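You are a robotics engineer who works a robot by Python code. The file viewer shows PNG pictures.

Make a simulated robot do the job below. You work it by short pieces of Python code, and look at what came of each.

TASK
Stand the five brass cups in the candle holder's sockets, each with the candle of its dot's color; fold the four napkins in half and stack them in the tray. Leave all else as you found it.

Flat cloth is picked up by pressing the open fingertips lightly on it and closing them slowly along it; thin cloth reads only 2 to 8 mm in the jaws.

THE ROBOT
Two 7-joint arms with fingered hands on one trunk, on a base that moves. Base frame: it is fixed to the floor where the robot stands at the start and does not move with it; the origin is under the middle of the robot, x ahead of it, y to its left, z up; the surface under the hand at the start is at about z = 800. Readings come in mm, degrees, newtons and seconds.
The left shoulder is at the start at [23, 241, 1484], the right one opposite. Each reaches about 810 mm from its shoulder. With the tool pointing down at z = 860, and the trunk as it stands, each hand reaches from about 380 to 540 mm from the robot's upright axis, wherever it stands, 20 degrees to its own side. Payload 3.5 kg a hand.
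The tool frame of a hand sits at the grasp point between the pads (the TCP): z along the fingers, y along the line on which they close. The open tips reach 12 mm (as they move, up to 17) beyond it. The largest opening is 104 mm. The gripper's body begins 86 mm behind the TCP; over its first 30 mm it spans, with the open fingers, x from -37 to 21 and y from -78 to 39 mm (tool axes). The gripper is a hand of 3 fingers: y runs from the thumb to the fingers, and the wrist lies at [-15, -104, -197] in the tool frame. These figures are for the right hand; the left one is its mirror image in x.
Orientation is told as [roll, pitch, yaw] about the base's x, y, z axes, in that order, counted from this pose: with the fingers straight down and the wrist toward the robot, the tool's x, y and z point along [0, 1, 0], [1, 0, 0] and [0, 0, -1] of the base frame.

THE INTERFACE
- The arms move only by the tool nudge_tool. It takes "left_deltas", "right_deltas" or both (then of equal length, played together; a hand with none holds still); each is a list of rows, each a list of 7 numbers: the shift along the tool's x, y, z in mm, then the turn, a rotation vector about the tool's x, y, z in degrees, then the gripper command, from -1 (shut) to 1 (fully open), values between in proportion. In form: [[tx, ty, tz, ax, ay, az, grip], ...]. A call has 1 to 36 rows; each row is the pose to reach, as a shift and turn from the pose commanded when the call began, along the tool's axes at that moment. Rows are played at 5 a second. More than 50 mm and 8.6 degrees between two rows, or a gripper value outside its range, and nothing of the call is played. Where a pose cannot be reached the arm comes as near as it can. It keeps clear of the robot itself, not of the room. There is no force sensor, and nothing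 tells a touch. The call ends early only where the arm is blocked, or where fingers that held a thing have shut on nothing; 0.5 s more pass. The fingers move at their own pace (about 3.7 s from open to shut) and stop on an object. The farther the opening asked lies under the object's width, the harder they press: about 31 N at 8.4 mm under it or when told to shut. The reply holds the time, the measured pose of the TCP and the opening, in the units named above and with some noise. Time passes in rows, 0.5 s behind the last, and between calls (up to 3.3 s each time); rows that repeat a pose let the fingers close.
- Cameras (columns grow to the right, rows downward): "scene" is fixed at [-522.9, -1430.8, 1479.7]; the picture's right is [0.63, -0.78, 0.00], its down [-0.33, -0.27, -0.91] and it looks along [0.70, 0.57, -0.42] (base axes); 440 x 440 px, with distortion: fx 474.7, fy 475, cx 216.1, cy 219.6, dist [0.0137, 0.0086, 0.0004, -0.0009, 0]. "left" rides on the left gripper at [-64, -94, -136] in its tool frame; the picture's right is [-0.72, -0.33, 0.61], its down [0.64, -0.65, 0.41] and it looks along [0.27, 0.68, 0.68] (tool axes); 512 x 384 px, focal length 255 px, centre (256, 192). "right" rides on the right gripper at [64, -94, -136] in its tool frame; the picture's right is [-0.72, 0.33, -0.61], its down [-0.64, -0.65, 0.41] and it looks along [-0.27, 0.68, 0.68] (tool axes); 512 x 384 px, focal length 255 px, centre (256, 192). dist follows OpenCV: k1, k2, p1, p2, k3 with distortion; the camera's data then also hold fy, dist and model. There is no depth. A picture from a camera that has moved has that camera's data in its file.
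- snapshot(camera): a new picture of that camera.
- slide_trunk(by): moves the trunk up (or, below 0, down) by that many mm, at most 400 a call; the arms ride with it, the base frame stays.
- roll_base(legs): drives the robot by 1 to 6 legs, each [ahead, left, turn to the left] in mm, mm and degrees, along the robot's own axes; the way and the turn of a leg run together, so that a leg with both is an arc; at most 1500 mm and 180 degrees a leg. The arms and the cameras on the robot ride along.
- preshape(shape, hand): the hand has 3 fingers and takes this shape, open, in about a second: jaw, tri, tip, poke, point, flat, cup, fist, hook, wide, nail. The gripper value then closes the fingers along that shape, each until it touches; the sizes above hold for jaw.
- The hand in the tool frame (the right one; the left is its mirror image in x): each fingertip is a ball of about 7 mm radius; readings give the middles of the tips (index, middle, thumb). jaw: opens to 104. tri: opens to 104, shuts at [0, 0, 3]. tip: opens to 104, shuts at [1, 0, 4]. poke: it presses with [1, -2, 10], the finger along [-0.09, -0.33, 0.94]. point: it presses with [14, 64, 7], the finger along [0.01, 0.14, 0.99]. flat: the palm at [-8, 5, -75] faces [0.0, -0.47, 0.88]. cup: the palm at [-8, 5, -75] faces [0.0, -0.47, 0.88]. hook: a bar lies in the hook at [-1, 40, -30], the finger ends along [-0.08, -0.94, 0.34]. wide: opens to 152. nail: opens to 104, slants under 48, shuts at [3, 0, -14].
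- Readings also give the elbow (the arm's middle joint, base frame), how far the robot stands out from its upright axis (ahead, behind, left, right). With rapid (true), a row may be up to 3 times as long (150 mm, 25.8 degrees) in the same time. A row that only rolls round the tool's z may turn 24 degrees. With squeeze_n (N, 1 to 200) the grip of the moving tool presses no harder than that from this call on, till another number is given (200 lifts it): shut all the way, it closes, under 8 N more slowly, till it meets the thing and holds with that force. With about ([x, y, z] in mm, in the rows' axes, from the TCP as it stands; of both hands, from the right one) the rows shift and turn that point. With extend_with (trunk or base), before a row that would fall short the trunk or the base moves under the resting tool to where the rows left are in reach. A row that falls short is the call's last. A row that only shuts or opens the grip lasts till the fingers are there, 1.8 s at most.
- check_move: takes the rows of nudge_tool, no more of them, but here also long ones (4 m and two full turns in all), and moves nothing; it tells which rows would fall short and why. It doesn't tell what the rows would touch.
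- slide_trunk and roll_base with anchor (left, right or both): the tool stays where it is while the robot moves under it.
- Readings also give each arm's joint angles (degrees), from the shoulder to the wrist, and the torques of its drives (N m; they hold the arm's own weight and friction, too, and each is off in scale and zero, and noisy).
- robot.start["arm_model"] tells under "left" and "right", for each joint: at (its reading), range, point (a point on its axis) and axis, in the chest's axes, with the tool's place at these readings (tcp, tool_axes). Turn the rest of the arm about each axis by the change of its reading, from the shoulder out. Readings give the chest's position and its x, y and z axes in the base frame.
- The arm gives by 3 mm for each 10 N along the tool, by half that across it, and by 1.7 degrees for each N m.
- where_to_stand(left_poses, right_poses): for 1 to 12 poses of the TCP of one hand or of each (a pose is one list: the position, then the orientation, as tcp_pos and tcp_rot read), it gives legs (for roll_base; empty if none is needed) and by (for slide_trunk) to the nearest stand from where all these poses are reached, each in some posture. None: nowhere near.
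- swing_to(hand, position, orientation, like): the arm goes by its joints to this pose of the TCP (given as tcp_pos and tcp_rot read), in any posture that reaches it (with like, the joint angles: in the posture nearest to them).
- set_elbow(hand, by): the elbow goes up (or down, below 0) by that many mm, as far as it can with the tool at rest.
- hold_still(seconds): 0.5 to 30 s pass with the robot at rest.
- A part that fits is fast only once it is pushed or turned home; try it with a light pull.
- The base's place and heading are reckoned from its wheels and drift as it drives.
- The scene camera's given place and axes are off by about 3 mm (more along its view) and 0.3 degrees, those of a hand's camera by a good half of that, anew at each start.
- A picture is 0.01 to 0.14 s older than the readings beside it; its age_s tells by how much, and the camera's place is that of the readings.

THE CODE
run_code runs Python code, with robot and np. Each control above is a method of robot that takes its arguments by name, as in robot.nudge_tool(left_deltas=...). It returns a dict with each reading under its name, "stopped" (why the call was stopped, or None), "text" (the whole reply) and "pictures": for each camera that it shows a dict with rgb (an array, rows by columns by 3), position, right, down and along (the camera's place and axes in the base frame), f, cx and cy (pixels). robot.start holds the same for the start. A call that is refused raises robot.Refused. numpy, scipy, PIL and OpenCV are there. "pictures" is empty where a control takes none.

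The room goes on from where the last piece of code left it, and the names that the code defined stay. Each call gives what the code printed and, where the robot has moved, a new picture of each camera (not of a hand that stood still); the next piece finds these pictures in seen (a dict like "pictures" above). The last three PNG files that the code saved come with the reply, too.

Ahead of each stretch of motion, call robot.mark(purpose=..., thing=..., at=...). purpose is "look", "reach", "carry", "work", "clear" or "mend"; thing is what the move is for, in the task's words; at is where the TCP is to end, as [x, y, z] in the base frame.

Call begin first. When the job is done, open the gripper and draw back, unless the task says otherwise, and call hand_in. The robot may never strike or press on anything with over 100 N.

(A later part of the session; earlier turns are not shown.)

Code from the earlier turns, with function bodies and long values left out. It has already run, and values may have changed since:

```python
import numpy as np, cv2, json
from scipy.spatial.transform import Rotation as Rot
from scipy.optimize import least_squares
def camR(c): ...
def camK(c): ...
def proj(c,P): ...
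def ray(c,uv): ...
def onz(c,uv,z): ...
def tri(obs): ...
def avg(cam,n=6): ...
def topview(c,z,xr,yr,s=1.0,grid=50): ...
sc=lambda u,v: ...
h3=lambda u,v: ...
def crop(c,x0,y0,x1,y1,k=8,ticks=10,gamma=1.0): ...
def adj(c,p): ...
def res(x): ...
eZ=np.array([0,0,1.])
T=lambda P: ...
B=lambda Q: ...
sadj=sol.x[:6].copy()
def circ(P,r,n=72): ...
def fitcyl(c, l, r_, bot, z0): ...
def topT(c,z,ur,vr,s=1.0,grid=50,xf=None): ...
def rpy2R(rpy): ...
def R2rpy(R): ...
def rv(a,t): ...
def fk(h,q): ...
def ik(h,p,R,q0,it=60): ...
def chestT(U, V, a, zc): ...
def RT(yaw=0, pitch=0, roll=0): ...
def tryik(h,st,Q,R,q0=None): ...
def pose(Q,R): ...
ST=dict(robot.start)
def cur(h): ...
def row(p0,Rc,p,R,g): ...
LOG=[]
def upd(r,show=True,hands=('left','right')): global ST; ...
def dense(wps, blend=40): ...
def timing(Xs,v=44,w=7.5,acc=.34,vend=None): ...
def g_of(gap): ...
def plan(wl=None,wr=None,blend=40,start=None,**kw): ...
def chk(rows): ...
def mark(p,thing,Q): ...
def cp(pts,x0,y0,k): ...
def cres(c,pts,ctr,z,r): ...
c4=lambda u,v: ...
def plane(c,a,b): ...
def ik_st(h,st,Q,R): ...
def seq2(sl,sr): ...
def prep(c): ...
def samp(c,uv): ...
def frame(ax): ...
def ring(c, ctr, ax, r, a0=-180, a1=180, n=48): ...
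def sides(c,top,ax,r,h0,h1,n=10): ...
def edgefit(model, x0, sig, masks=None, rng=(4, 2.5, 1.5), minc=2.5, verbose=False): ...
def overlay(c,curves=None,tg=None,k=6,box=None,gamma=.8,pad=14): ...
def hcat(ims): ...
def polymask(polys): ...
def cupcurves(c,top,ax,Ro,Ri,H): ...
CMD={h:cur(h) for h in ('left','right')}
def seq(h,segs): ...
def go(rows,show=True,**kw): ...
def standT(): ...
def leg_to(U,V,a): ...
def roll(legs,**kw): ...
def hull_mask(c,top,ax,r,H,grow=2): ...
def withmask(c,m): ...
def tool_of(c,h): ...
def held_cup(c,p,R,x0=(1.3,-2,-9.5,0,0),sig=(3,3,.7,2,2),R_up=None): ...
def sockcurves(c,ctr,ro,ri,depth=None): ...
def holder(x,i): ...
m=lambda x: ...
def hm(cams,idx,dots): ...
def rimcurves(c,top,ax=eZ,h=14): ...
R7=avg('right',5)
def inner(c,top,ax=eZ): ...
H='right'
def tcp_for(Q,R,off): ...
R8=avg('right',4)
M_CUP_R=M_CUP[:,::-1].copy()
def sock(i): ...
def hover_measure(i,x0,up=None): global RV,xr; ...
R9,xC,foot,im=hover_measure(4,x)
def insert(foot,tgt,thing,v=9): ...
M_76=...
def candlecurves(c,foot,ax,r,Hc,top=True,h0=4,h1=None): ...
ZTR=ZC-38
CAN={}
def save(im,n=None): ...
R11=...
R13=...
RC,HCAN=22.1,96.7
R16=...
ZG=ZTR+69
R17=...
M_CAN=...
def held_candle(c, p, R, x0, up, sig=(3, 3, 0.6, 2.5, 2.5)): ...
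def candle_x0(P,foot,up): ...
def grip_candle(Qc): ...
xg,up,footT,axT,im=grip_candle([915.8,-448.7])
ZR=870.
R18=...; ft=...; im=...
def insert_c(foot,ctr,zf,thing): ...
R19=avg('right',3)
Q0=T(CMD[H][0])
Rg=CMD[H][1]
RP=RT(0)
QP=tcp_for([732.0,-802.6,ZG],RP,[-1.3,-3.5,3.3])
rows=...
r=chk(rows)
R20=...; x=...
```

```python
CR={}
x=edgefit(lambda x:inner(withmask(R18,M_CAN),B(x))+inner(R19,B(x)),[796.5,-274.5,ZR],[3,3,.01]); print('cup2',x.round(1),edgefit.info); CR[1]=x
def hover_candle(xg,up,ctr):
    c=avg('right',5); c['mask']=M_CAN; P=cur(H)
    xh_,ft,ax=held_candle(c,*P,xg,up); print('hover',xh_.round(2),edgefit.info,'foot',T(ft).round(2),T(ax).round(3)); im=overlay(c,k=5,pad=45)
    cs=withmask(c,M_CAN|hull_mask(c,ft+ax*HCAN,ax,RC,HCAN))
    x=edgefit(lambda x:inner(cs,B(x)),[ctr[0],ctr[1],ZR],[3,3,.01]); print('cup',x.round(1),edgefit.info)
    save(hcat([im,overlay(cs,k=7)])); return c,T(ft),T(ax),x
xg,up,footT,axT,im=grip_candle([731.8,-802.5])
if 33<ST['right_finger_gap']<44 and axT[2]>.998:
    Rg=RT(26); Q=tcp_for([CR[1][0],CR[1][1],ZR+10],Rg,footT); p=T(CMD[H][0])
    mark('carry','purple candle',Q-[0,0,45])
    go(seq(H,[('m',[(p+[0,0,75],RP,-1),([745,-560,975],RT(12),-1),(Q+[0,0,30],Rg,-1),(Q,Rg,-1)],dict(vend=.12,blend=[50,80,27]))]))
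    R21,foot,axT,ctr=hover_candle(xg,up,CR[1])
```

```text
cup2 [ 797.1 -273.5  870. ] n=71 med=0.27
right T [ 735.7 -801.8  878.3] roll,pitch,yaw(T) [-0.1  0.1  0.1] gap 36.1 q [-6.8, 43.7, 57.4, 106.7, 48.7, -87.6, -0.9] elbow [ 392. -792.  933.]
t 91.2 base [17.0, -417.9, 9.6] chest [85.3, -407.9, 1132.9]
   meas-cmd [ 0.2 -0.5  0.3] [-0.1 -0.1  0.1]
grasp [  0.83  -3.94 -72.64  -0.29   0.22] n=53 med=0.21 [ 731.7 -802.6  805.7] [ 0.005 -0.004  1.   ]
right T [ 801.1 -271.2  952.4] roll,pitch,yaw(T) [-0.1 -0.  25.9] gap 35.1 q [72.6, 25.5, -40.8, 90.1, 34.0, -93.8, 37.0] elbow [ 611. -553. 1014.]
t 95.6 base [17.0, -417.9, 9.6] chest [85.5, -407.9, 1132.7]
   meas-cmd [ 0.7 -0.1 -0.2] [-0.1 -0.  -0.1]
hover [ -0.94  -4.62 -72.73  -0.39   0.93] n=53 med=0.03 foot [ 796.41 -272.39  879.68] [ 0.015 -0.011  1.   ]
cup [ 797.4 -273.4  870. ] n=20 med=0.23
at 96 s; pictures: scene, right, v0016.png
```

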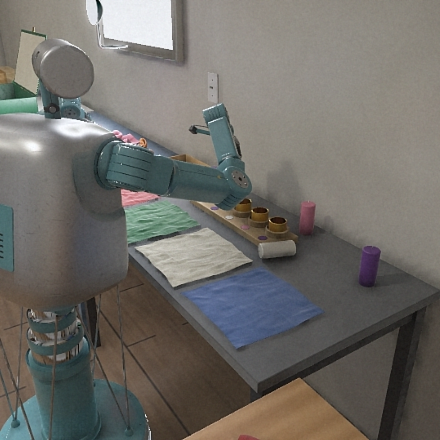

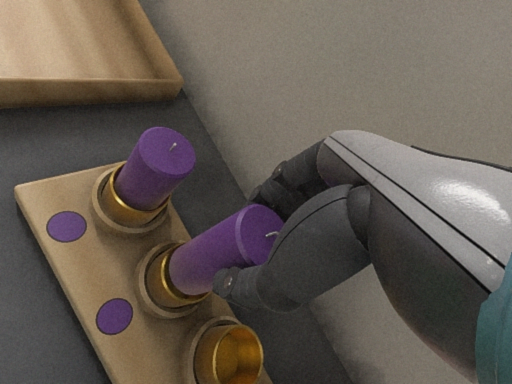

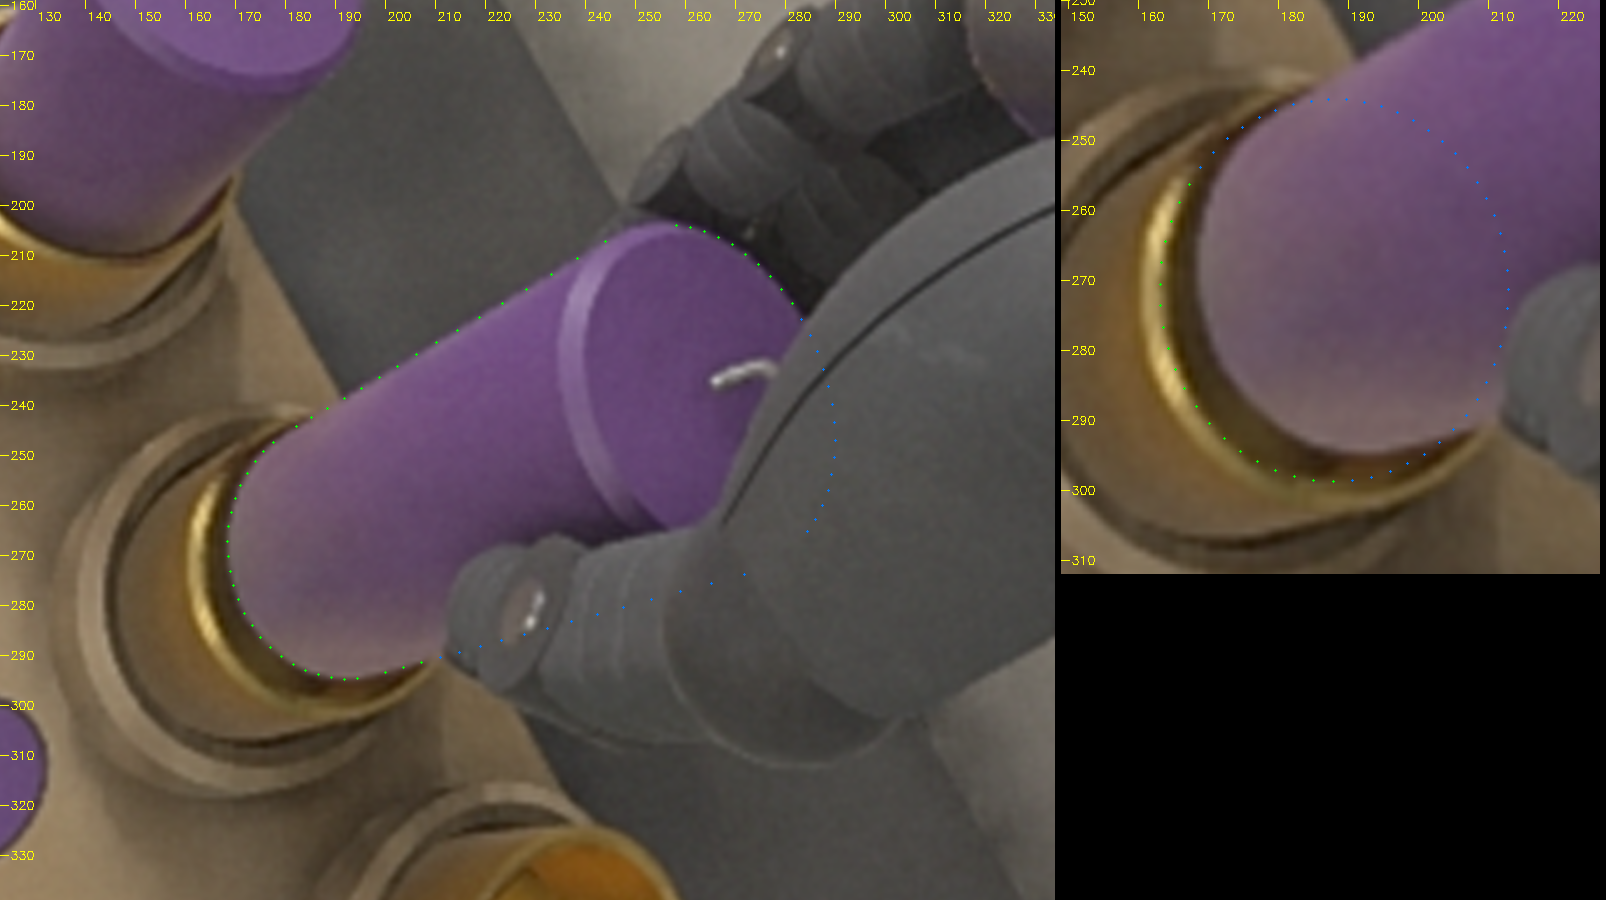

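```python
d=insert_c(foot,ctr,834.8,'purple candle')
S22=adj(avg('scene',6),sadj)
def lying(x,z): 
    ax=B([-np.cos(np.radians(x[2])),-np.sin(np.radians(x[2])),0]); return B([x[0],x[1],z]),ax   # foot, axis foot->top
def lycurves(c,x,z):
    ft,ax=lying(x,z); tp=ft+ax*HCAN
    near_top=(c['position']-tp)@ax>0; near_foot=(c['position']-ft)@ax<0
    cs=[(c,s) for s in sides(c,tp,ax,RC,5,HCAN-5,16)]
    cs.append((c,ring(c,ft+ax*.5,ax,RC-.5,*((110,250) if near_foot else (-70,70)),20)))
    cs.append((c,ring(c,tp-ax*.8,ax,RC-1,*((110,250) if near_top else (-70,70)),20)))
    return cs
a=T(onz(S22,(260,250.3),826)); b=T(onz(S22,(291.5,247),826)); print(a,b)
x0=[b[0],b[1],np.degrees(np.arctan2(b[1]-a[1],b[0]-a[0]))]
xs=edgefit(lambda x:lycurves(S22,x,825.5),x0,[10,10,10],rng=(2.5,1.5,1.5)); print('scene',xs.round(1),edgefit.info); i1=overlay(S22,k=10)
xw=edgefit(lambda x:lycurves(R20,x,ZTR+RC),xs+[1,-2.5,0],[10,10,4],rng=(10,6,3,1.5)); print('R20',xw.round(1),edgefit.info); i2=overlay(R20,k=5,box=(0,0,130,160))
save(hcat([i1,i2])); save(topT(R20,ZTR+20,(660,900),(-720,-520),4))
```

```text
right T [ 801.9 -271.7  908.4] roll,pitch,yaw(T) [ 0.  -0.  25.9] gap 35.1 q [67.6, 26.1, -41.7, 89.9, 31.5, -88.7, 37.6] elbow [ 602. -560.  992.]
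t 97.5 base [17.1, -417.9, 9.6] chest [85.5, -407.9, 1132.7]
   meas-cmd [0.5 0.4 0.6] [ 0.   0.  -0.1]
[ 684.61299528 -598.31172271  826.        ] [ 772.68844615 -632.4183171   826.        ]
scene [ 775.  -633.5  -20.5] n=72 med=0.29
R20 [ 778.4 -634.9  -21. ] n=28 med=0.30
at 98 s; pictures: scene, right, v0017.png, v0018.png
```

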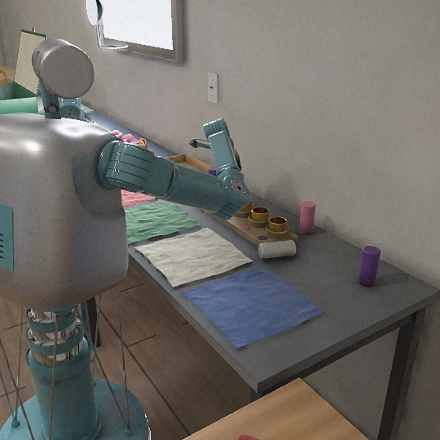

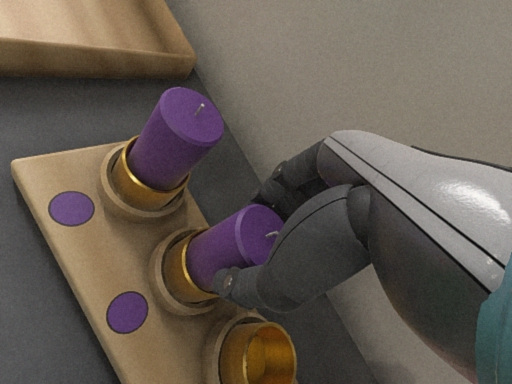

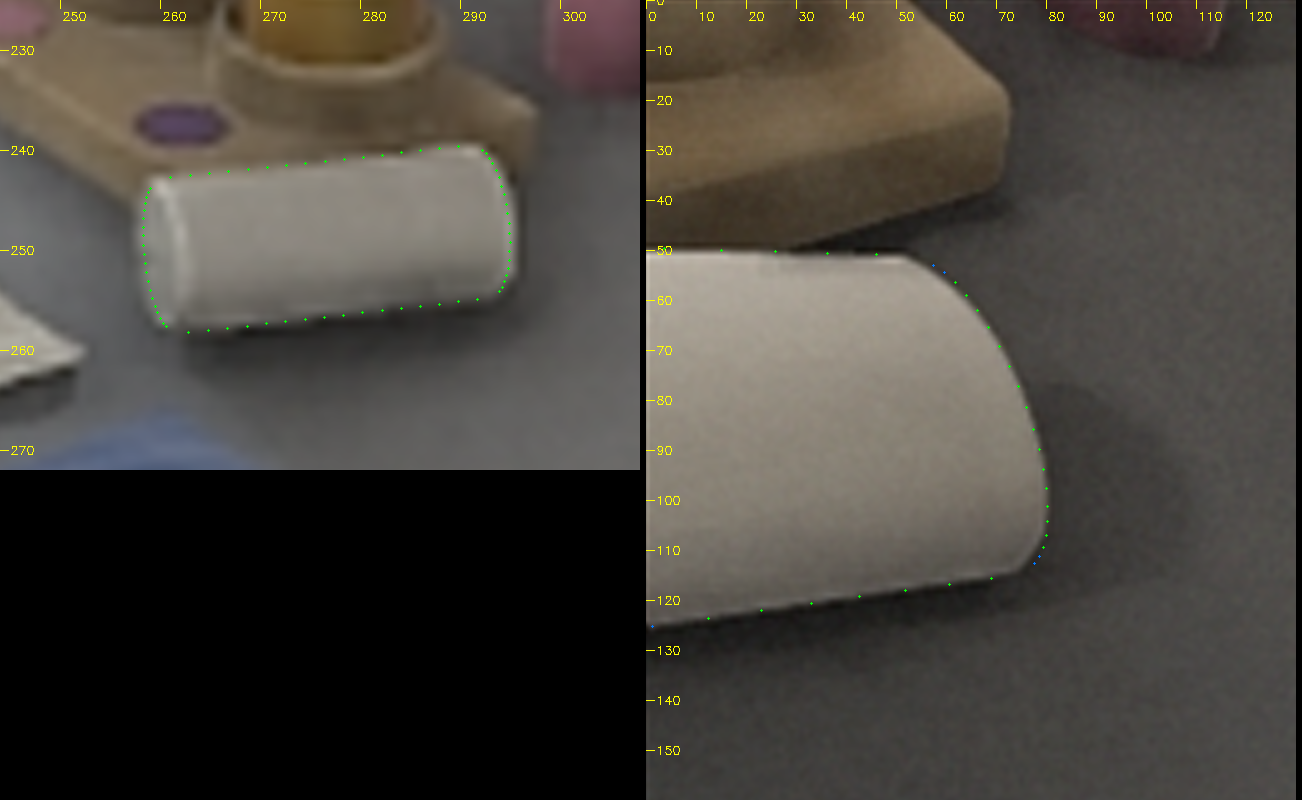

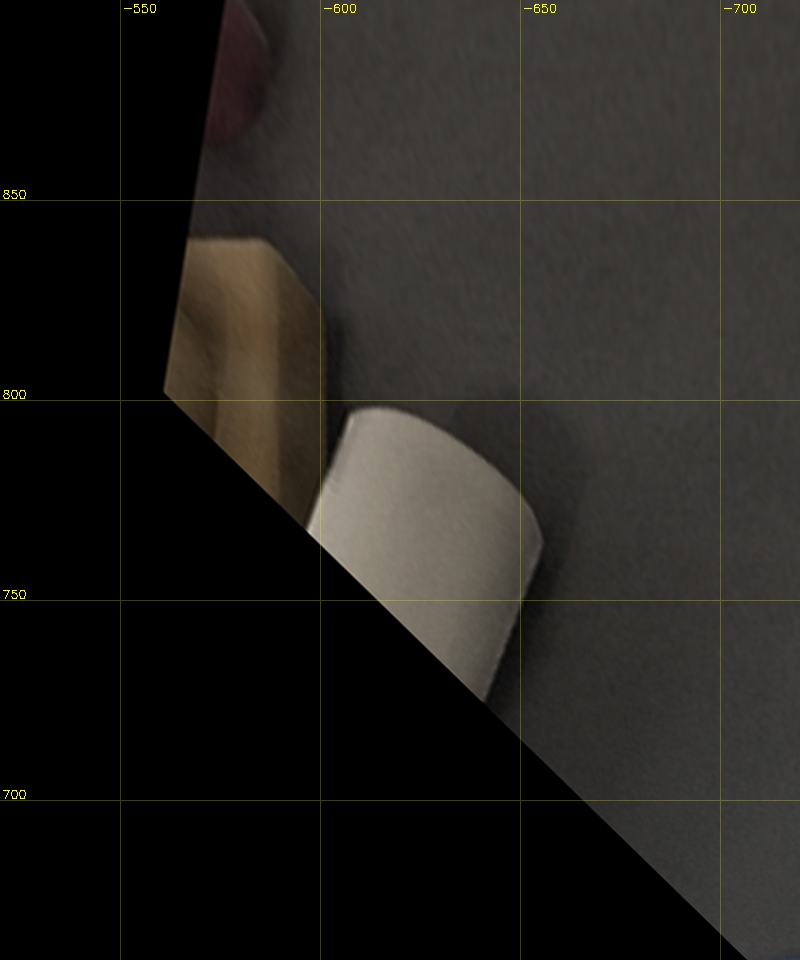

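```python
CH=np.array(ST['chest axes']).T; CP=np.array(ST['chest position'])
def ik_now(h,Q,R,q0=None):
    c=np.array(ST['chest position']); Rc=np.array(ST['chest axes']).T
    q,e,pts=ik(h,Rc.T@(B(Q)-c),Rc.T@R,ST[h+'_joint angles'] if q0 is None else q0,100); return q.round(),round(e,1),T(Rc@pts[3]+c).round()
xw=np.array([777.5,-635.0,-20.8]); fw,aw=lying(xw,ZTR+RC)
RW=RT(90+xw[2],0,-35); GW=T(fw+aw*79)+[0,0,1.5]; QW=tcp_for(GW,RW,[-1.3,-1,3.3]); print(GW,QW)
q,e,el=ik_now(H,QW,RW); print(q,e,el)
for yw in (-35,-15,0,20): print(yw,ik_now(H,[798,-362,914],RT(yw,0,55),q),ik_now(H,[798,-362,965],RT(yw,0,55),q))
Q0=T(CMD[H][0]); Rg=CMD[H][1]
rows=seq(H,[('g',g_of(62)),('m',[(Q0+[-8,0,80],Rg,g_of(64)),([735,-470,965],RT(48,0,-17),g_of(64)),(QW+[-22,8,60],RW,g_of(62))],dict(blend=[35,80],vend=.2))])
r=chk(rows)
```

```text
[ 703.64877156 -606.94654997  829.3       ] [ 701.23894472 -604.96142447  831.25755238]
[ 34. 107. -66. 132.  -7. -24.  51.] 0.0 [ 454. -839. 1190.]
-35 (array([ 52.,  55., -55., 122.,   4., -77., 143.]), np.float64(0.0), array([ 561., -715.,  996.])) (array([ 58.,  56., -52., 126.,  12., -82., 138.]), np.float64(0.0), array([ 571., -713., 1012.]))
-15 (array([ 40.,  61., -38., 118.,  19., -49., 120.]), np.float64(0.0), array([ 533., -752.,  997.])) (array([ 43.,  61., -33., 121.,  28., -56., 114.]), np.float64(0.0), array([ 541., -749., 1006.]))
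0 (array([ 30.,  54., -20., 110.,  49., -41.,  79.]), np.float64(0.0), array([ 517., -743.,  965.])) (array([ 34.,  54., -15., 113.,  52., -51.,  78.]), np.float64(0.0), array([ 527., -736.,  970.]))
20 (array([-46., 137.,   8.,  93.,  78.,  33.,  98.]), np.float64(0.0), array([ 604., -656., 1227.])) (array([-36., 142.,   0.,  96.,  78.,  35., 105.]), np.float64(0.0), array([ 588., -645., 1270.]))
{'right_deltas': 15}
every row is in reach
right fingertips at the last pose, as now bent (base frame): [[479.0, -754.0, 884.0], [490.0, -764.0, 894.0], [450.0, -798.0, 888.0]]
at 98 s; pictures: scene
```

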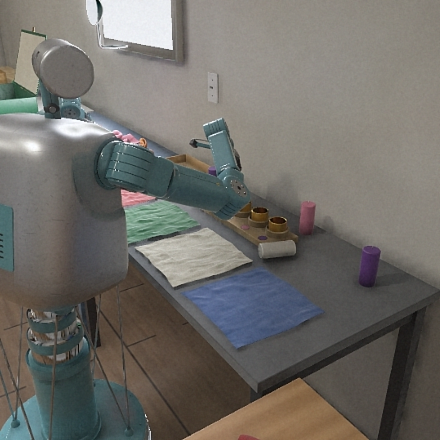

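```python
def swivel(h,l):
    c=np.array(l['chest position']); Rc=np.array(l['chest axes']).T; P,R,pts,axs=fk(h,l[h+'_joint angles']); pts=pts@Rc.T+c
    s,e,w=pts[1],pts[3],pts[5]; a=(w-s)/np.linalg.norm(w-s); d=-eZ+a*a[2]; d/=np.linalg.norm(d); o=np.cross(d,a)*(1 if h=='right' else -1)
    v=e-s-a*((e-s)@a); return np.degrees(np.arctan2(v@o,v@d)),np.linalg.norm(w-s),np.linalg.norm(v),e[2],w[2]
for l in LOG:
    if 'right_joint angles' in l: print(l['t'],T(l['right_tcp_pos']).round(),np.round(swivel('right',l)),l['right_joint angles'],'| left',np.round(swivel('left',l))[:2])
```

```text
2.6 [ 502. -285.  988.] [  44.  446.  187. 1224. 1185.] [-7.8, 30.4, 7.6, 91.6, 35.4, -50.2, -7.4] | left [ 51. 556.]
8.5 [ 502. -285.  989.] [  45.  286.  253.  987. 1186.] [7.8, 58.5, 39.5, 132.7, 68.9, -101.9, 20.0] | left [ 48. 363.]
12.5 [ 502. -285.  988.] [  45.  286.  253.  987. 1185.] [7.7, 58.4, 39.4, 132.7, 68.9, -101.8, 19.9] | left [ 49. 385.]
14.3 [ 502. -285.  988.] [  45.  286.  253.  987. 1185.] [7.8, 58.5, 39.4, 132.7, 68.9, -101.9, 20.0] | left [ 46. 461.]
16.7 [ 511. -721.  988.] [  45.  286.  253.  986. 1185.] [7.8, 58.5, 39.4, 132.7, 68.9, -101.9, 20.0] | left [ 46. 461.]
18.7 [ 511. -721.  988.] [  45.  286.  253.  987. 1185.] [7.8, 58.5, 39.4, 132.7, 68.9, -101.9, 20.0] | left [ 46. 500.]
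20.3 [ 511. -721.  988.] [  45.  286.  253.  987. 1185.] [7.7, 58.5, 39.4, 132.7, 68.9, -101.8, 20.0] | left [ 46. 503.]
24.2 [ 511. -721.  988.] [  45.  286.  253.  986. 1185.] [7.8, 58.5, 39.5, 132.7, 69.0, -101.9, 20.0] | left [ 60. 295.]
26.1 [ 684. -594.  988.] [  45.  286.  253.  987. 1185.] [7.8, 58.6, 39.5, 132.7, 69.0, -101.9, 20.0] | left [ 60. 296.]
30.2 [ 708. -699.  834.] [  42.  339.  237.  907. 1031.] [-10.4, 36.0, 46.3, 120.4, 47.3, -83.0, 1.0] | left [ 60. 296.]
32.9 [ 801. -536.  880.] [  47.  375.  222.  950. 1078.] [27.8, 49.4, 1.0, 111.2, 39.2, -87.2, 25.4] | left [ 60. 296.]
34.2 [ 801. -536.  859.] [  47.  380.  221.  943. 1056.] [25.1, 48.4, 0.8, 110.1, 37.4, -83.8, 25.0] | left [ 60. 296.]
38.2 [ 738. -878.  908.] [  29.  438.  192.  950. 1106.] [-0.8, 48.2, 65.6, 93.9, 47.2, -92.3, -11.0] | left [ 60. 296.]
41.6 [ 739. -877.  834.] [  30.  449.  185.  921. 1030.] [-1.5, 41.0, 61.8, 90.5, 44.5, -82.3, -15.3] | left [ 60. 296.]
45.7 [ 802. -448.  880.] [  47.  387.  217.  955. 1077.] [41.8, 44.8, -16.8, 108.1, 36.2, -87.6, 30.2] | left [ 60. 296.]
47.4 [ 802. -448.  859.] [  48.  391.  216.  948. 1057.] [39.4, 44.3, -17.2, 107.1, 34.7, -84.5, 30.1] | left [ 60. 296.]
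52.3 [ 838. -759.  834.] [  46.  453.  183.  953. 1031.] [11.1, 51.8, 26.5, 89.4, 35.6, -75.4, 20.6] | left [ 60. 296.]
54.1 [ 838. -759.  834.] [  46.  453.  183.  953. 1032.] [11.1, 51.8, 26.6, 89.4, 35.6, -75.5, 20.6] | left [ 60. 296.]
58.3 [ 801. -359.  880.] [  44.  414.  205.  954. 1077.] [52.6, 34.3, -28.0, 100.9, 30.9, -88.6, 30.8] | left [ 60. 296.]
59.8 [ 802. -359.  860.] [  44.  417.  203.  947. 1056.] [50.3, 34.3, -28.4, 99.9, 29.7, -85.7, 30.8] | left [ 60. 296.]
64.5 [ 919. -295.  834.] [  42.  551.   94. 1007. 1026.] [71.4, 20.7, -36.7, 49.1, 47.7, -58.1, -37.2] | left [ 60. 296.]
66.3 [ 919. -294.  834.] [  42.  552.   94. 1007. 1026.] [71.5, 20.7, -36.7, 48.9, 47.7, -58.0, -37.3] | left [ 60. 296.]
69.0 [ 800. -269.  882.] [  47.  446.  187.  972. 1074.] [63.4, 24.0, -43.1, 91.4, 24.9, -84.4, 12.2] | left [ 60. 296.]
70.4 [ 799. -269.  860.] [  47.  449.  186.  963. 1052.] [61.2, 24.0, -43.7, 90.6, 23.3, -81.7, 12.7] | left [ 60. 296.]
74.9 [ 915. -444.  878.] [  45.  510.  141. 1000. 1072.] [62.1, 40.7, -25.3, 69.2, 57.2, -70.2, -37.6] | left [ 60. 296.]
77.0 [ 915. -445.  878.] [  45.  510.  141. 1001. 1073.] [62.1, 40.8, -25.3, 69.3, 57.2, -70.2, -37.6] | left [ 60. 296.]
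80.6 [ 800. -181.  952.] [  44.  503.  147. 1033. 1146.] [78.7, 8.5, -45.4, 72.1, 23.5, -89.1, 17.7] | left [ 60. 296.]
82.9 [ 799. -180.  909.] [  44.  503.  147. 1010. 1103.] [74.2, 8.8, -46.7, 71.9, 21.2, -84.7, 18.9] | left [ 60. 296.]
89.2 [ 736. -802.  878.] [  38.  393.  215.  933. 1075.] [-6.8, 43.7, 57.4, 106.7, 48.7, -87.6, -0.9] | left [ 60. 296.]
91.2 [ 736. -802.  878.] [  38.  393.  215.  933. 1075.] [-6.8, 43.7, 57.4, 106.7, 48.7, -87.6, -0.9] | left [ 60. 296.]
95.6 [ 801. -271.  952.] [  47.  451.  185. 1014. 1149.] [72.6, 25.5, -40.8, 90.1, 34.0, -93.8, 37.0] | left [ 60. 296.]
97.5 [ 802. -272.  908.] [  47.  451.  184.  992. 1106.] [67.6, 26.1, -41.7, 89.9, 31.5, -88.7, 37.6] | left [ 60. 296.]
at 98 s; pictures: none, as the robot has not moved
```

```python
mark('mend','white candle',QW)
go(rows)
R23=avg('right',5); R23['mask']=M_76
print(np.round(swivel('right',ST)))
xw2=edgefit(lambda x:lycurves(R23,x,ZTR+RC),xw,[10,10,4],rng=(6,3,1.5)); print(xw2.round(1),edgefit.info); save(overlay(R23,k=6,pad=50))
save(topT(R23,825.2,(650,860),(-700,-480),4))
```

```text
right T [ 679.1 -596.8  891.3] roll,pitch,yaw(T) [-35.1   0.   69.2] gap 64.1 q [44.1, 115.8, -66.0, 142.0, 12.2, -24.0, 36.8] elbow [ 416. -843. 1226.]
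t 102.1 base [17.1, -417.9, 9.6] chest [85.4, -407.8, 1133.0]
   meas-cmd [-0.1  0.2  0. ] [-0.  -0.1 -0. ]
[ 123.  244.  263. 1226. 1061.]
[ 772.  -634.5  -20.6] n=51 med=0.26
at 102 s; pictures: scene, right, v0019.png, v0020.png
```

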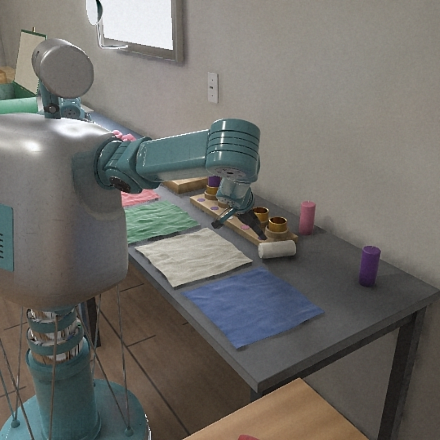

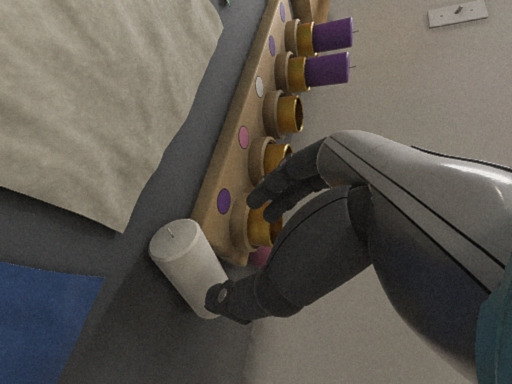

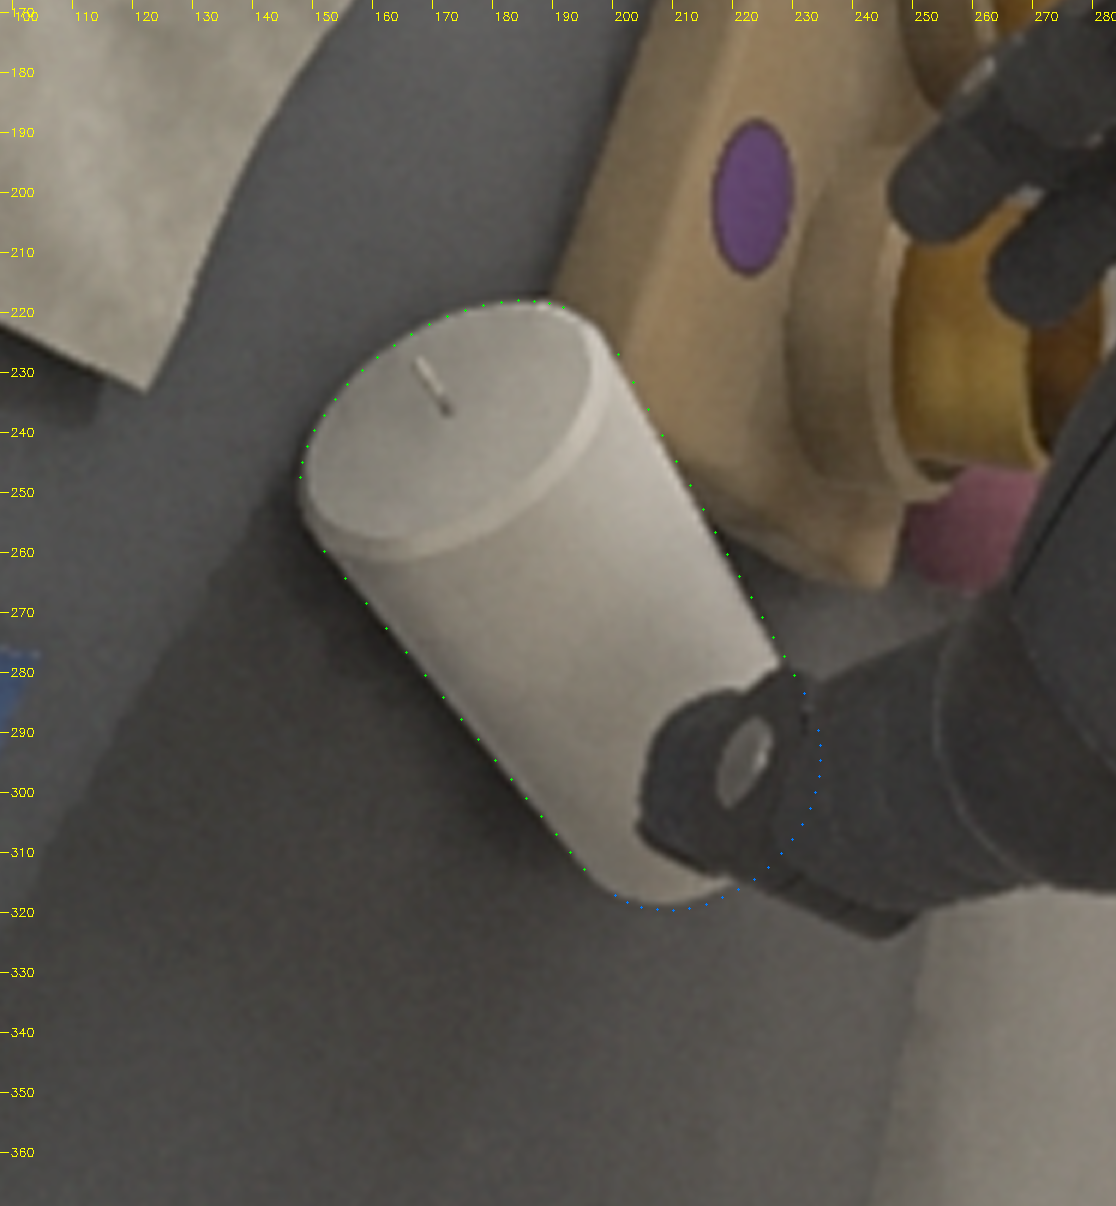

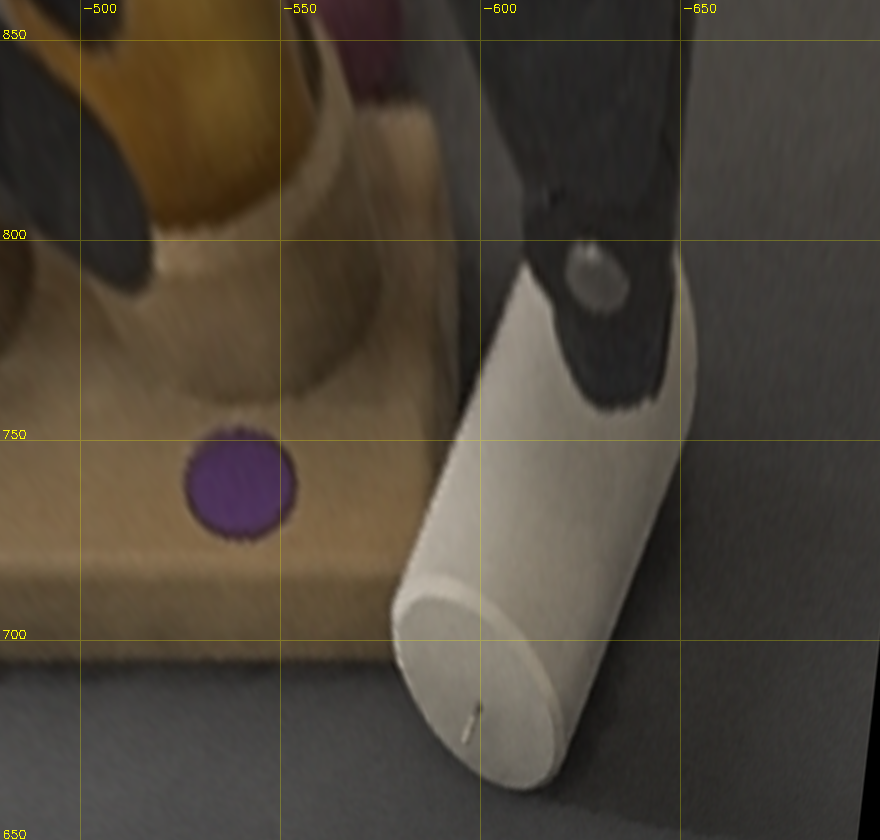

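```python
views={'R7':(R7,[1,2,3,4]),'R8':(R8,[4]),'R9':(R9,[3,4]),'R11':(R11,[2,3]),'R13':(R13,[1,2]),'R16':(R16,[0,1]),'R18':(R18,[0]),'R19':(R19,[0]),'R21':(R21,[0,1]),'R23':(R23,[1,2,3,4])}
OB=[]
for n,(c,ds) in views.items():
    c=withmask(c,np.zeros((384,512),bool))
    for i in ds:
        q=sock(i)+[-55.7,0,-18]+([-3.5,-2,0] if n=='R23' else 0)
        best=None
        for r0 in (12.9,14.4):
            x=edgefit(lambda x:[(c,ring(c,B([x[0],x[1],q[2]]),eZ,x[2],n=48))],[q[0],q[1],r0],[3,3,.6],rng=(2.5,1.5,1.2))
            md=float(edgefit.info.split('=')[-1]); nn=int(edgefit.info.split()[0][2:])
            sc_=md+ (48-nn)*.02
            if best is None or sc_<best[0]: best=(sc_,x,edgefit.info)
        x=best[1]; OB.append((n,c,i,proj(c,B([x[0],x[1],q[2]]))[0])); print(n,i,x.round(1),best[2])
def res(x):
    r=list(x[:6]/[1.8,1.8,2.5,.18,.18,.18])
    for n,c,i,uv in OB:
        P=B([x[6]+i*x[9]*x[10],x[7]-i*x[9],x[8]]); cc=adj(c,x[:6]); d=np.linalg.norm(P-c['position'])
        r+=list((proj(cc,P)[0]-uv)/np.hypot(.25,.4*255/d))
    return np.array(r)
s_=least_squares(res,np.r_[np.zeros(6),742,-186,825,88,0],loss='soft_l1'); print(s_.x.round(2)); print(np.sqrt(np.diag(np.linalg.inv(s_.jac.T@s_.jac))).round(2))
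print(s_.fun[6:].reshape(-1,2).round(1).T)
```

```text
R7 1 [ 742.1 -273.1   14.5] n=48 med=0.15
R7 2 [ 742.4 -361.2   12.9] n=48 med=0.09
R7 3 [ 742.4 -449.6   12.5] n=48 med=0.12
R7 4 [ 742.2 -537.8   14.4] n=48 med=0.13
R8 4 [ 742.8 -538.2   14.5] n=48 med=0.11
R9 3 [ 742.3 -450.1   13.1] n=48 med=0.18
R9 4 [ 742.5 -538.    14.4] n=48 med=0.07
R11 2 [ 742.  -362.1   13.1] n=48 med=0.12
R11 3 [ 742.1 -450.1   13. ] n=48 med=0.18
R13 1 [ 741.5 -274.4   14.4] n=48 med=0.09
R13 2 [ 741.8 -362.4   13.1] n=48 med=0.16
R16 0 [ 740.7 -186.9   14.4] n=48 med=0.07
R16 1 [ 741.  -274.6   14.3] n=48 med=0.05
R18 0 [ 740.7 -186.3   14.3] n=48 med=0.07
R19 0 [ 740.7 -186.4   14.3] n=48 med=0.09
R21 0 [ 741.4 -185.8   14.4] n=48 med=0.13
R21 1 [ 741.6 -273.8   14.3] n=48 med=0.05
R23 1 [ 739.  -278.    14.1] n=48 med=0.18
R23 2 [ 739.4 -364.7   12.7] n=48 med=0.12
R23 3 [ 739.  -452.6   12.2] n=48 med=0.17
R23 4 [ 738.8 -540.1   14.3] n=48 med=0.16
[ 4.4000e-01  7.2000e-01  8.1000e-01  1.3000e-01 -8.0000e-02  1.6000e-01
  7.4219e+02 -1.8781e+02  8.2437e+02  8.7980e+01  0.0000e+00]
[1.04 0.67 1.42 0.07 0.08 0.08 0.71 0.8  1.42 0.08 0.  ]
[[-0.1 -0.4 -0.4 -0.1 -0.2  0.2 -0.1  0.1  0.1  0.3 -0.2 -0.2 -0.7 -0.
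   0.1  0.4  0.2  0.6 -0.2  0.2  0.4]
 [-0.   0.5  0.3  0.2 -0.3  0.1 -0.1  0.1 -0.  -0.5 -0.6 -0.1  0.1 -0.3
  -0.1  0.4  0.3 -0.5  0.3  0.4  0.2]]
at 102 s; pictures: none, as the robot has not moved
```

```python
radj=s_.x[:6].copy()
R23a=adj(R23,radj); R20a=adj(R20,radj)
xw3=edgefit(lambda x:lycurves(R23a,x[:3],x[3])+lycurves(R20a,x[:3],x[3]),np.r_[xw2,826.5],[10,10,4,3],rng=(6,3,1.5)); print(xw3.round(1),edgefit.info)
xw4=edgefit(lambda x:lycurves(R23a,x[:3],826.4),xw2,[10,10,4],rng=(6,3,1.5)); print(xw4.round(1),edgefit.info)
print('holder foot edge',[T(onz(R23a,uv,804.3)).round(1) for uv in [(190.5,215),(203.5,176)]])
fw,aw=lying(xw4,826.4); RW=RT(90+xw4[2],0,-35); GW=T(fw+aw*77)+[0,0,2]; QW=tcp_for(GW,RW,[-1.3,0,3.3]); print(GW,QW)
print(ST['right_fingertips'])
for t in ST['right_fingertips']:
    P=B(QW)+RW@t; v=P-fw; print(T(P).round(1),'s',(v@aw).round(1),'lat',(v@np.cross(eZ,aw)).round(1))
```

```text
[ 777.4 -634.4  -20.8  824.3] n=68 med=0.20
[ 775.3 -634.9  -20.8] n=50 med=0.23
holder foot edge [array([ 722.9, -566.9,  804.3]), array([ 721.1, -521.8,  804.3])]
[ 703.33341122 -607.54997903  828.4       ] [ 700.56802424 -606.50087297  830.35755238]
[[6.3, 38.0, 4.2], [-11.0, 38.7, 3.7], [0.5, -39.0, 3.2]]
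[ 711.5 -570.   823.3] s 82.7 lat -38.0
[ 724.7 -574.3  833.6] s 68.8 lat -38.7
[ 688.1 -643.5  827.4] s 78.5 lat 39.0
at 102 s; pictures: none, as the robot has not moved
```

```python
mark('mend','white candle',QW)
go(seq(H,[('m',[(QW+[-5,2,22],RW,g_of(62)),(QW,RW,g_of(60))],dict(v=25,vend=.12,blend=15)),('w',1),('g',-1)]),squeeze_n=18)
print(ST['right_fingertips'])
R24=adj(avg('right',4),radj); R24['mask']=M_CAN; P=cur(H)
upW=P[1].T@aw
xg,ft,ax=held_candle(R24,*P,candle_x0(P,fw,upW),upW,sig=(3,3,3,4,4)); print(xg.round(2),edgefit.info,T(ft).round(1),T(ax).round(3)); save(overlay(R24,k=6,pad=30))
```

```text
right T [ 700.9 -606.1  830.7] roll,pitch,yaw(T) [-35.1  -0.   69.1] gap 34.2 q [47.8, 105.4, -77.0, 132.2, -0.3, -23.6, 41.1] elbow [ 443. -847. 1175.]
t 105.6 base [17.1, -417.9, 9.6] chest [85.3, -407.8, 1133.0]
   meas-cmd [0.3 0.5 0.3] [-0.  -0.1 -0.1]
[[5.8, 24.6, 3.9], [-11.1, 22.2, 3.8], [0.4, -27.9, 3.4]]
[  2.86  -1.79 -76.32   1.83  -3.36] n=23 med=0.29 [ 771.6 -634.8  833.6] [-0.944  0.324 -0.059]
at 106 s; pictures: scene, right, v0021.png
```

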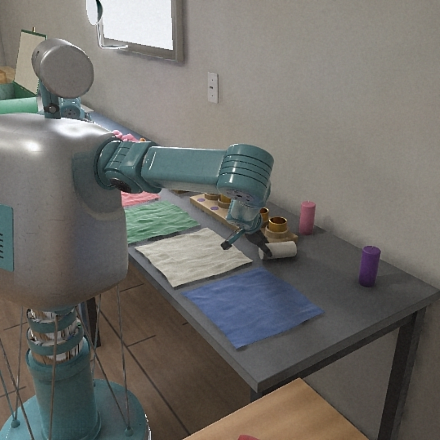

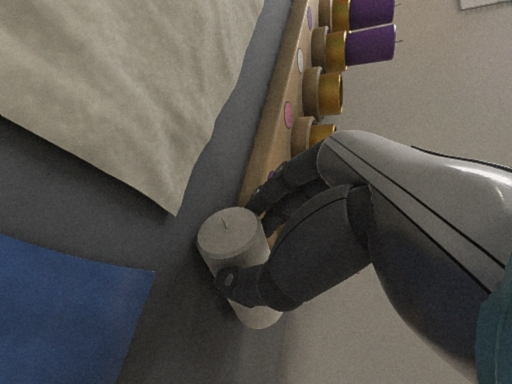

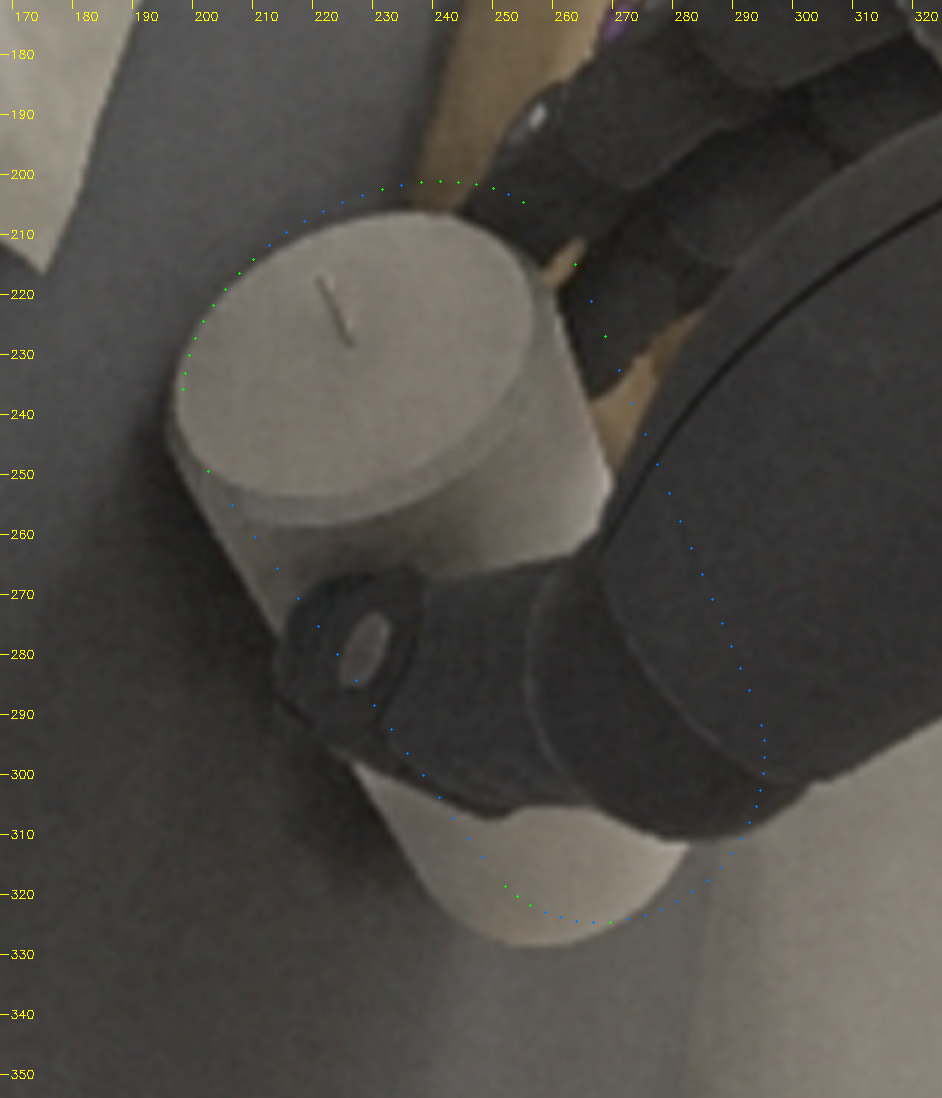

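```python
M_W=polymask([[(512,170),(362,128),(327,132),(312,165),(327,190),(297,205),(277,232),(268,256),(262,263),(236,264),(220,266),(213,285),(222,297),(248,307),(265,305),(283,311),(362,270),(460,384),(512,384)]])
R24['mask']=M_W
def wcurves(c,ft,ax):
    tp=ft+ax*HCAN
    return [(c,s) for s in sides(c,tp,ax,RC,5,HCAN-5,24)]+[(c,ring(c,ft+ax*.7,ax,RC,-70,70,24)),(c,ring(c,tp,ax,RC-2.1,-180,180,48))]
def held_w(c,p,R,x0,up,sig,rng=(4,2.5,1.5)):
    a,b,u=frame(np.array(up,float)); F=np.array([a,b,u]).T
    def geo(x): return p+R@F@x[:3], R@F@Rot.from_rotvec(np.radians([x[3],x[4],0])).apply([0,0,1.])
    x=edgefit(lambda x:wcurves(c,*geo(x)),x0,sig,rng=rng); return (x,)+geo(x)
f0=fw+B([-1.4,-3.7,-2])
xg,ft,ax=held_w(R24,*P,candle_x0(P,f0,upW),upW,sig=(4,4,4,4,4),rng=(7,4,2.5,1.5)); print(xg.round(2),edgefit.info,T(ft).round(1),T(ax).round(3)); save(overlay(R24,k=6,pad=20))
```

```text
[ -6.68  -5.23 -81.37  -0.41   0.  ] n=87 med=0.18 [ 775.1 -639.8  824. ] [-0.932  0.361  0.   ]
at 106 s; pictures: v0022.png
```

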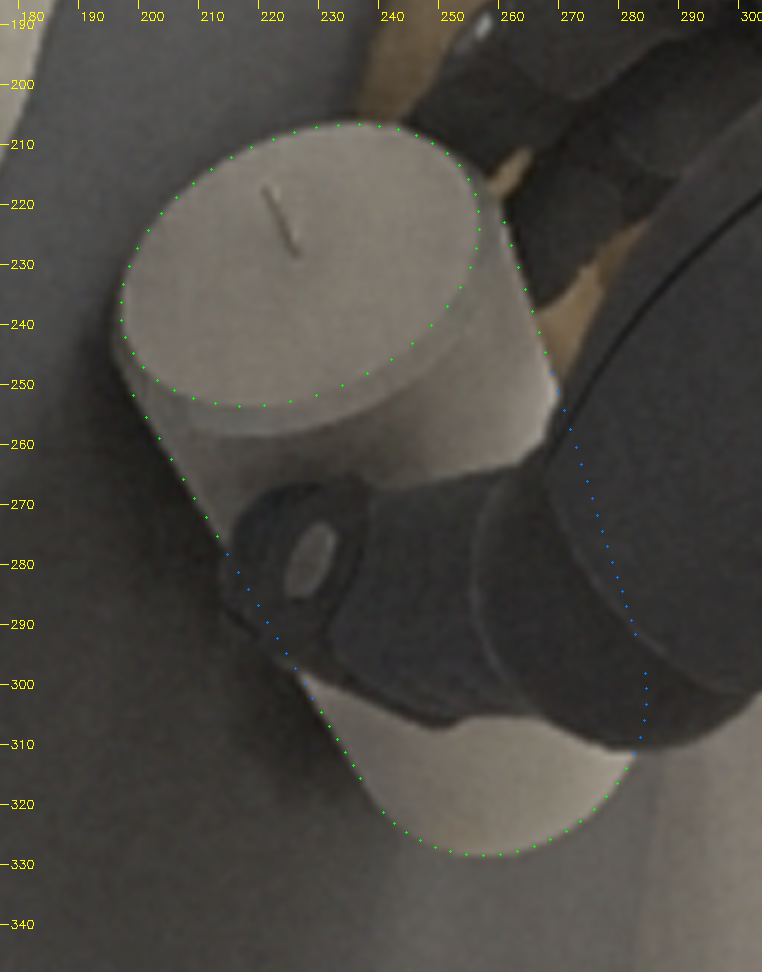

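```python
footT=P[1].T@(ft-P[0]); axTool=P[1].T@ax
def upright(R,axTool):
    a=R@axTool; v=np.cross(a,eZ); return Rot.from_rotvec(v/np.linalg.norm(v)*np.arccos(a[2])).as_matrix()@R
Rg=upright(RT(0,0,55),axTool)
R17a=adj(withmask(R17,M_76),radj); R21a=adj(withmask(R21,M_CAN),radj)
x=edgefit(lambda x:inner(R17a,B(x))+inner(R21a,B(x))+inner(R23a,B(x)),[797.5,-363,869],[3,3,3]); print('cup3',x.round(1),edgefit.info); CR[2]=x
ZRa=868.3
Q=tcp_for([CR[2][0],CR[2][1],ZRa+15],Rg,footT); p=T(CMD[H][0]); print(Q)
def slerp(R1,R2,t): return R1@Rot.from_rotvec(t*Rot.from_matrix(R1.T@R2).as_rotvec()).as_matrix()
rows=seq(H,[('m',[(p+[-3,-3,55],RW,-1),([700,-560,975],slerp(RW,Rg,.35),-1),(Q+[-25,-30,35],slerp(RW,Rg,.92),-1),(Q,Rg,-1)],dict(w=7,vend=.1,blend=[30,60,25]))])
p0,Rc=CMD[H]
for rw in rows['right_deltas']:
    pp=p0+Rc@rw[:3]; RR=Rc@Rot.from_rotvec(np.radians(rw[3:6])).as_matrix(); a=RR@axTool
    print(T(pp).round(),'foot',T(pp+RR@footT).round(),'low',round((pp+RR@footT)[2]-RC*np.sqrt(max(0,1-a[2]**2))),'cam',T(pp+RR@[64,-94,-136]).round())
r=chk(rows)
```

```text
cup3 [ 800.  -364.2  868.3] n=144 med=0.36
[ 804.62547262 -370.87418157  964.70116216]
[ 700. -607.  839.] foot [ 774. -641.  832.] low 810 cam [ 545. -649.  913.]
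[ 699. -608.  861.] foot [ 773. -642.  854.] low 832 cam [ 544. -650.  936.]
[ 698. -603.  893.] foot [ 770. -639.  881.] low 859 cam [ 544. -643.  972.]
[ 698. -594.  913.] foot [ 768. -633.  894.] low 872 cam [ 547. -632.  998.]
[ 699. -585.  929.] foot [ 764. -626.  902.] low 881 cam [ 550. -622. 1019.]
[ 700. -575.  944.] foot [ 761. -617.  910.] low 889 cam [ 555. -611. 1040.]
[ 703. -564.  957.] foot [ 759. -606.  916.] low 896 cam [ 562. -600. 1058.]
[ 707. -551.  967.] foot [ 758. -593.  919.] low 900 cam [ 570. -587. 1073.]
[ 713. -537.  975.] foot [ 759. -577.  920.] low 902 cam [ 580. -574. 1086.]
[ 720. -521.  980.] foot [ 760. -558.  920.] low 903 cam [ 591. -560. 1096.]
[ 728. -503.  984.] foot [ 763. -538.  918.] low 903 cam [ 604. -546. 1103.]
[ 737. -486.  987.] foot [ 765. -516.  916.] low 903 cam [ 618. -531. 1109.]
[ 746. -468.  989.] foot [ 768. -494.  915.] low 904 cam [ 631. -517. 1115.]
[ 754. -451.  992.] foot [ 771. -472.  914.] low 905 cam [ 644. -505. 1120.]
[ 762. -436.  994.] foot [ 774. -452.  915.] low 907 cam [ 655. -493. 1123.]
[ 769. -423.  996.] foot [ 776. -434.  916.] low 910 cam [ 665. -484. 1126.]
[ 775. -411.  997.] foot [ 779. -417.  915.] low 911 cam [ 674. -475. 1127.]
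[ 781. -400.  994.] foot [ 783. -403.  912.] low 909 cam [ 682. -468. 1124.]
[ 788. -391.  987.] foot [ 787. -390.  905.] low 903 cam [ 691. -460. 1118.]
[ 795. -382.  978.] foot [ 793. -379.  896.] low 895 cam [ 699. -454. 1108.]
[ 800. -376.  971.] foot [ 797. -371.  889.] low 889 cam [ 705. -449. 1101.]
[ 803. -372.  966.] foot [ 799. -366.  885.] low 885 cam [ 709. -446. 1097.]
[ 805. -371.  965.] foot [ 800. -364.  883.] low 883 cam [ 710. -445. 1095.]
{'right_deltas': 23}
every row is in reach
right fingertips at the last pose, as now bent (base frame): [[680.0, -598.0, 968.0], [675.0, -607.0, 954.0], [629.0, -586.0, 963.0]]
at 106 s; pictures: scene
```

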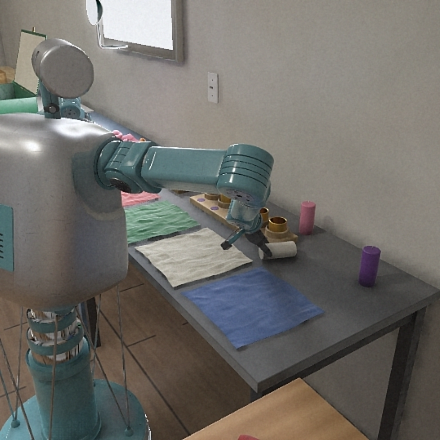

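```python
mark('carry','white candle',Q-[0,0,50])
go(rows)
R25=adj(avg('right',5),radj); R25['mask']=M_W; P=cur(H)
xh_,ft,ax=held_w(R25,*P,xg,upW,sig=(4,4,1.5,5,5),rng=(7,4,2.5,1.5)); print(xg.round(2),xh_.round(2),edgefit.info,T(ft).round(1),T(ax).round(3)); save(overlay(R25,k=6,pad=45))
```

```text
right T [ 805.2 -371.   964.6] roll,pitch,yaw(T) [54.9  0.4  0.1] gap 32.2 q [-55.2, 108.7, 49.1, 111.2, 28.9, -17.1, 135.0] elbow [ 560. -764. 1159.]
t 110.6 base [17.0, -417.9, 9.6] chest [85.4, -407.9, 1133.0]
   meas-cmd [ 0.5 -0.1 -0.1] [ 0.  -0.1  0.1]
[ -6.68  -5.23 -81.37  -0.41   0.  ] [-15.61  -5.36 -79.38  -0.89   6.34] n=88 med=0.23 [ 800.5 -355.4  885.2] [ 0.007 -0.11   0.994]
at 111 s; pictures: scene, right, v0023.png
```

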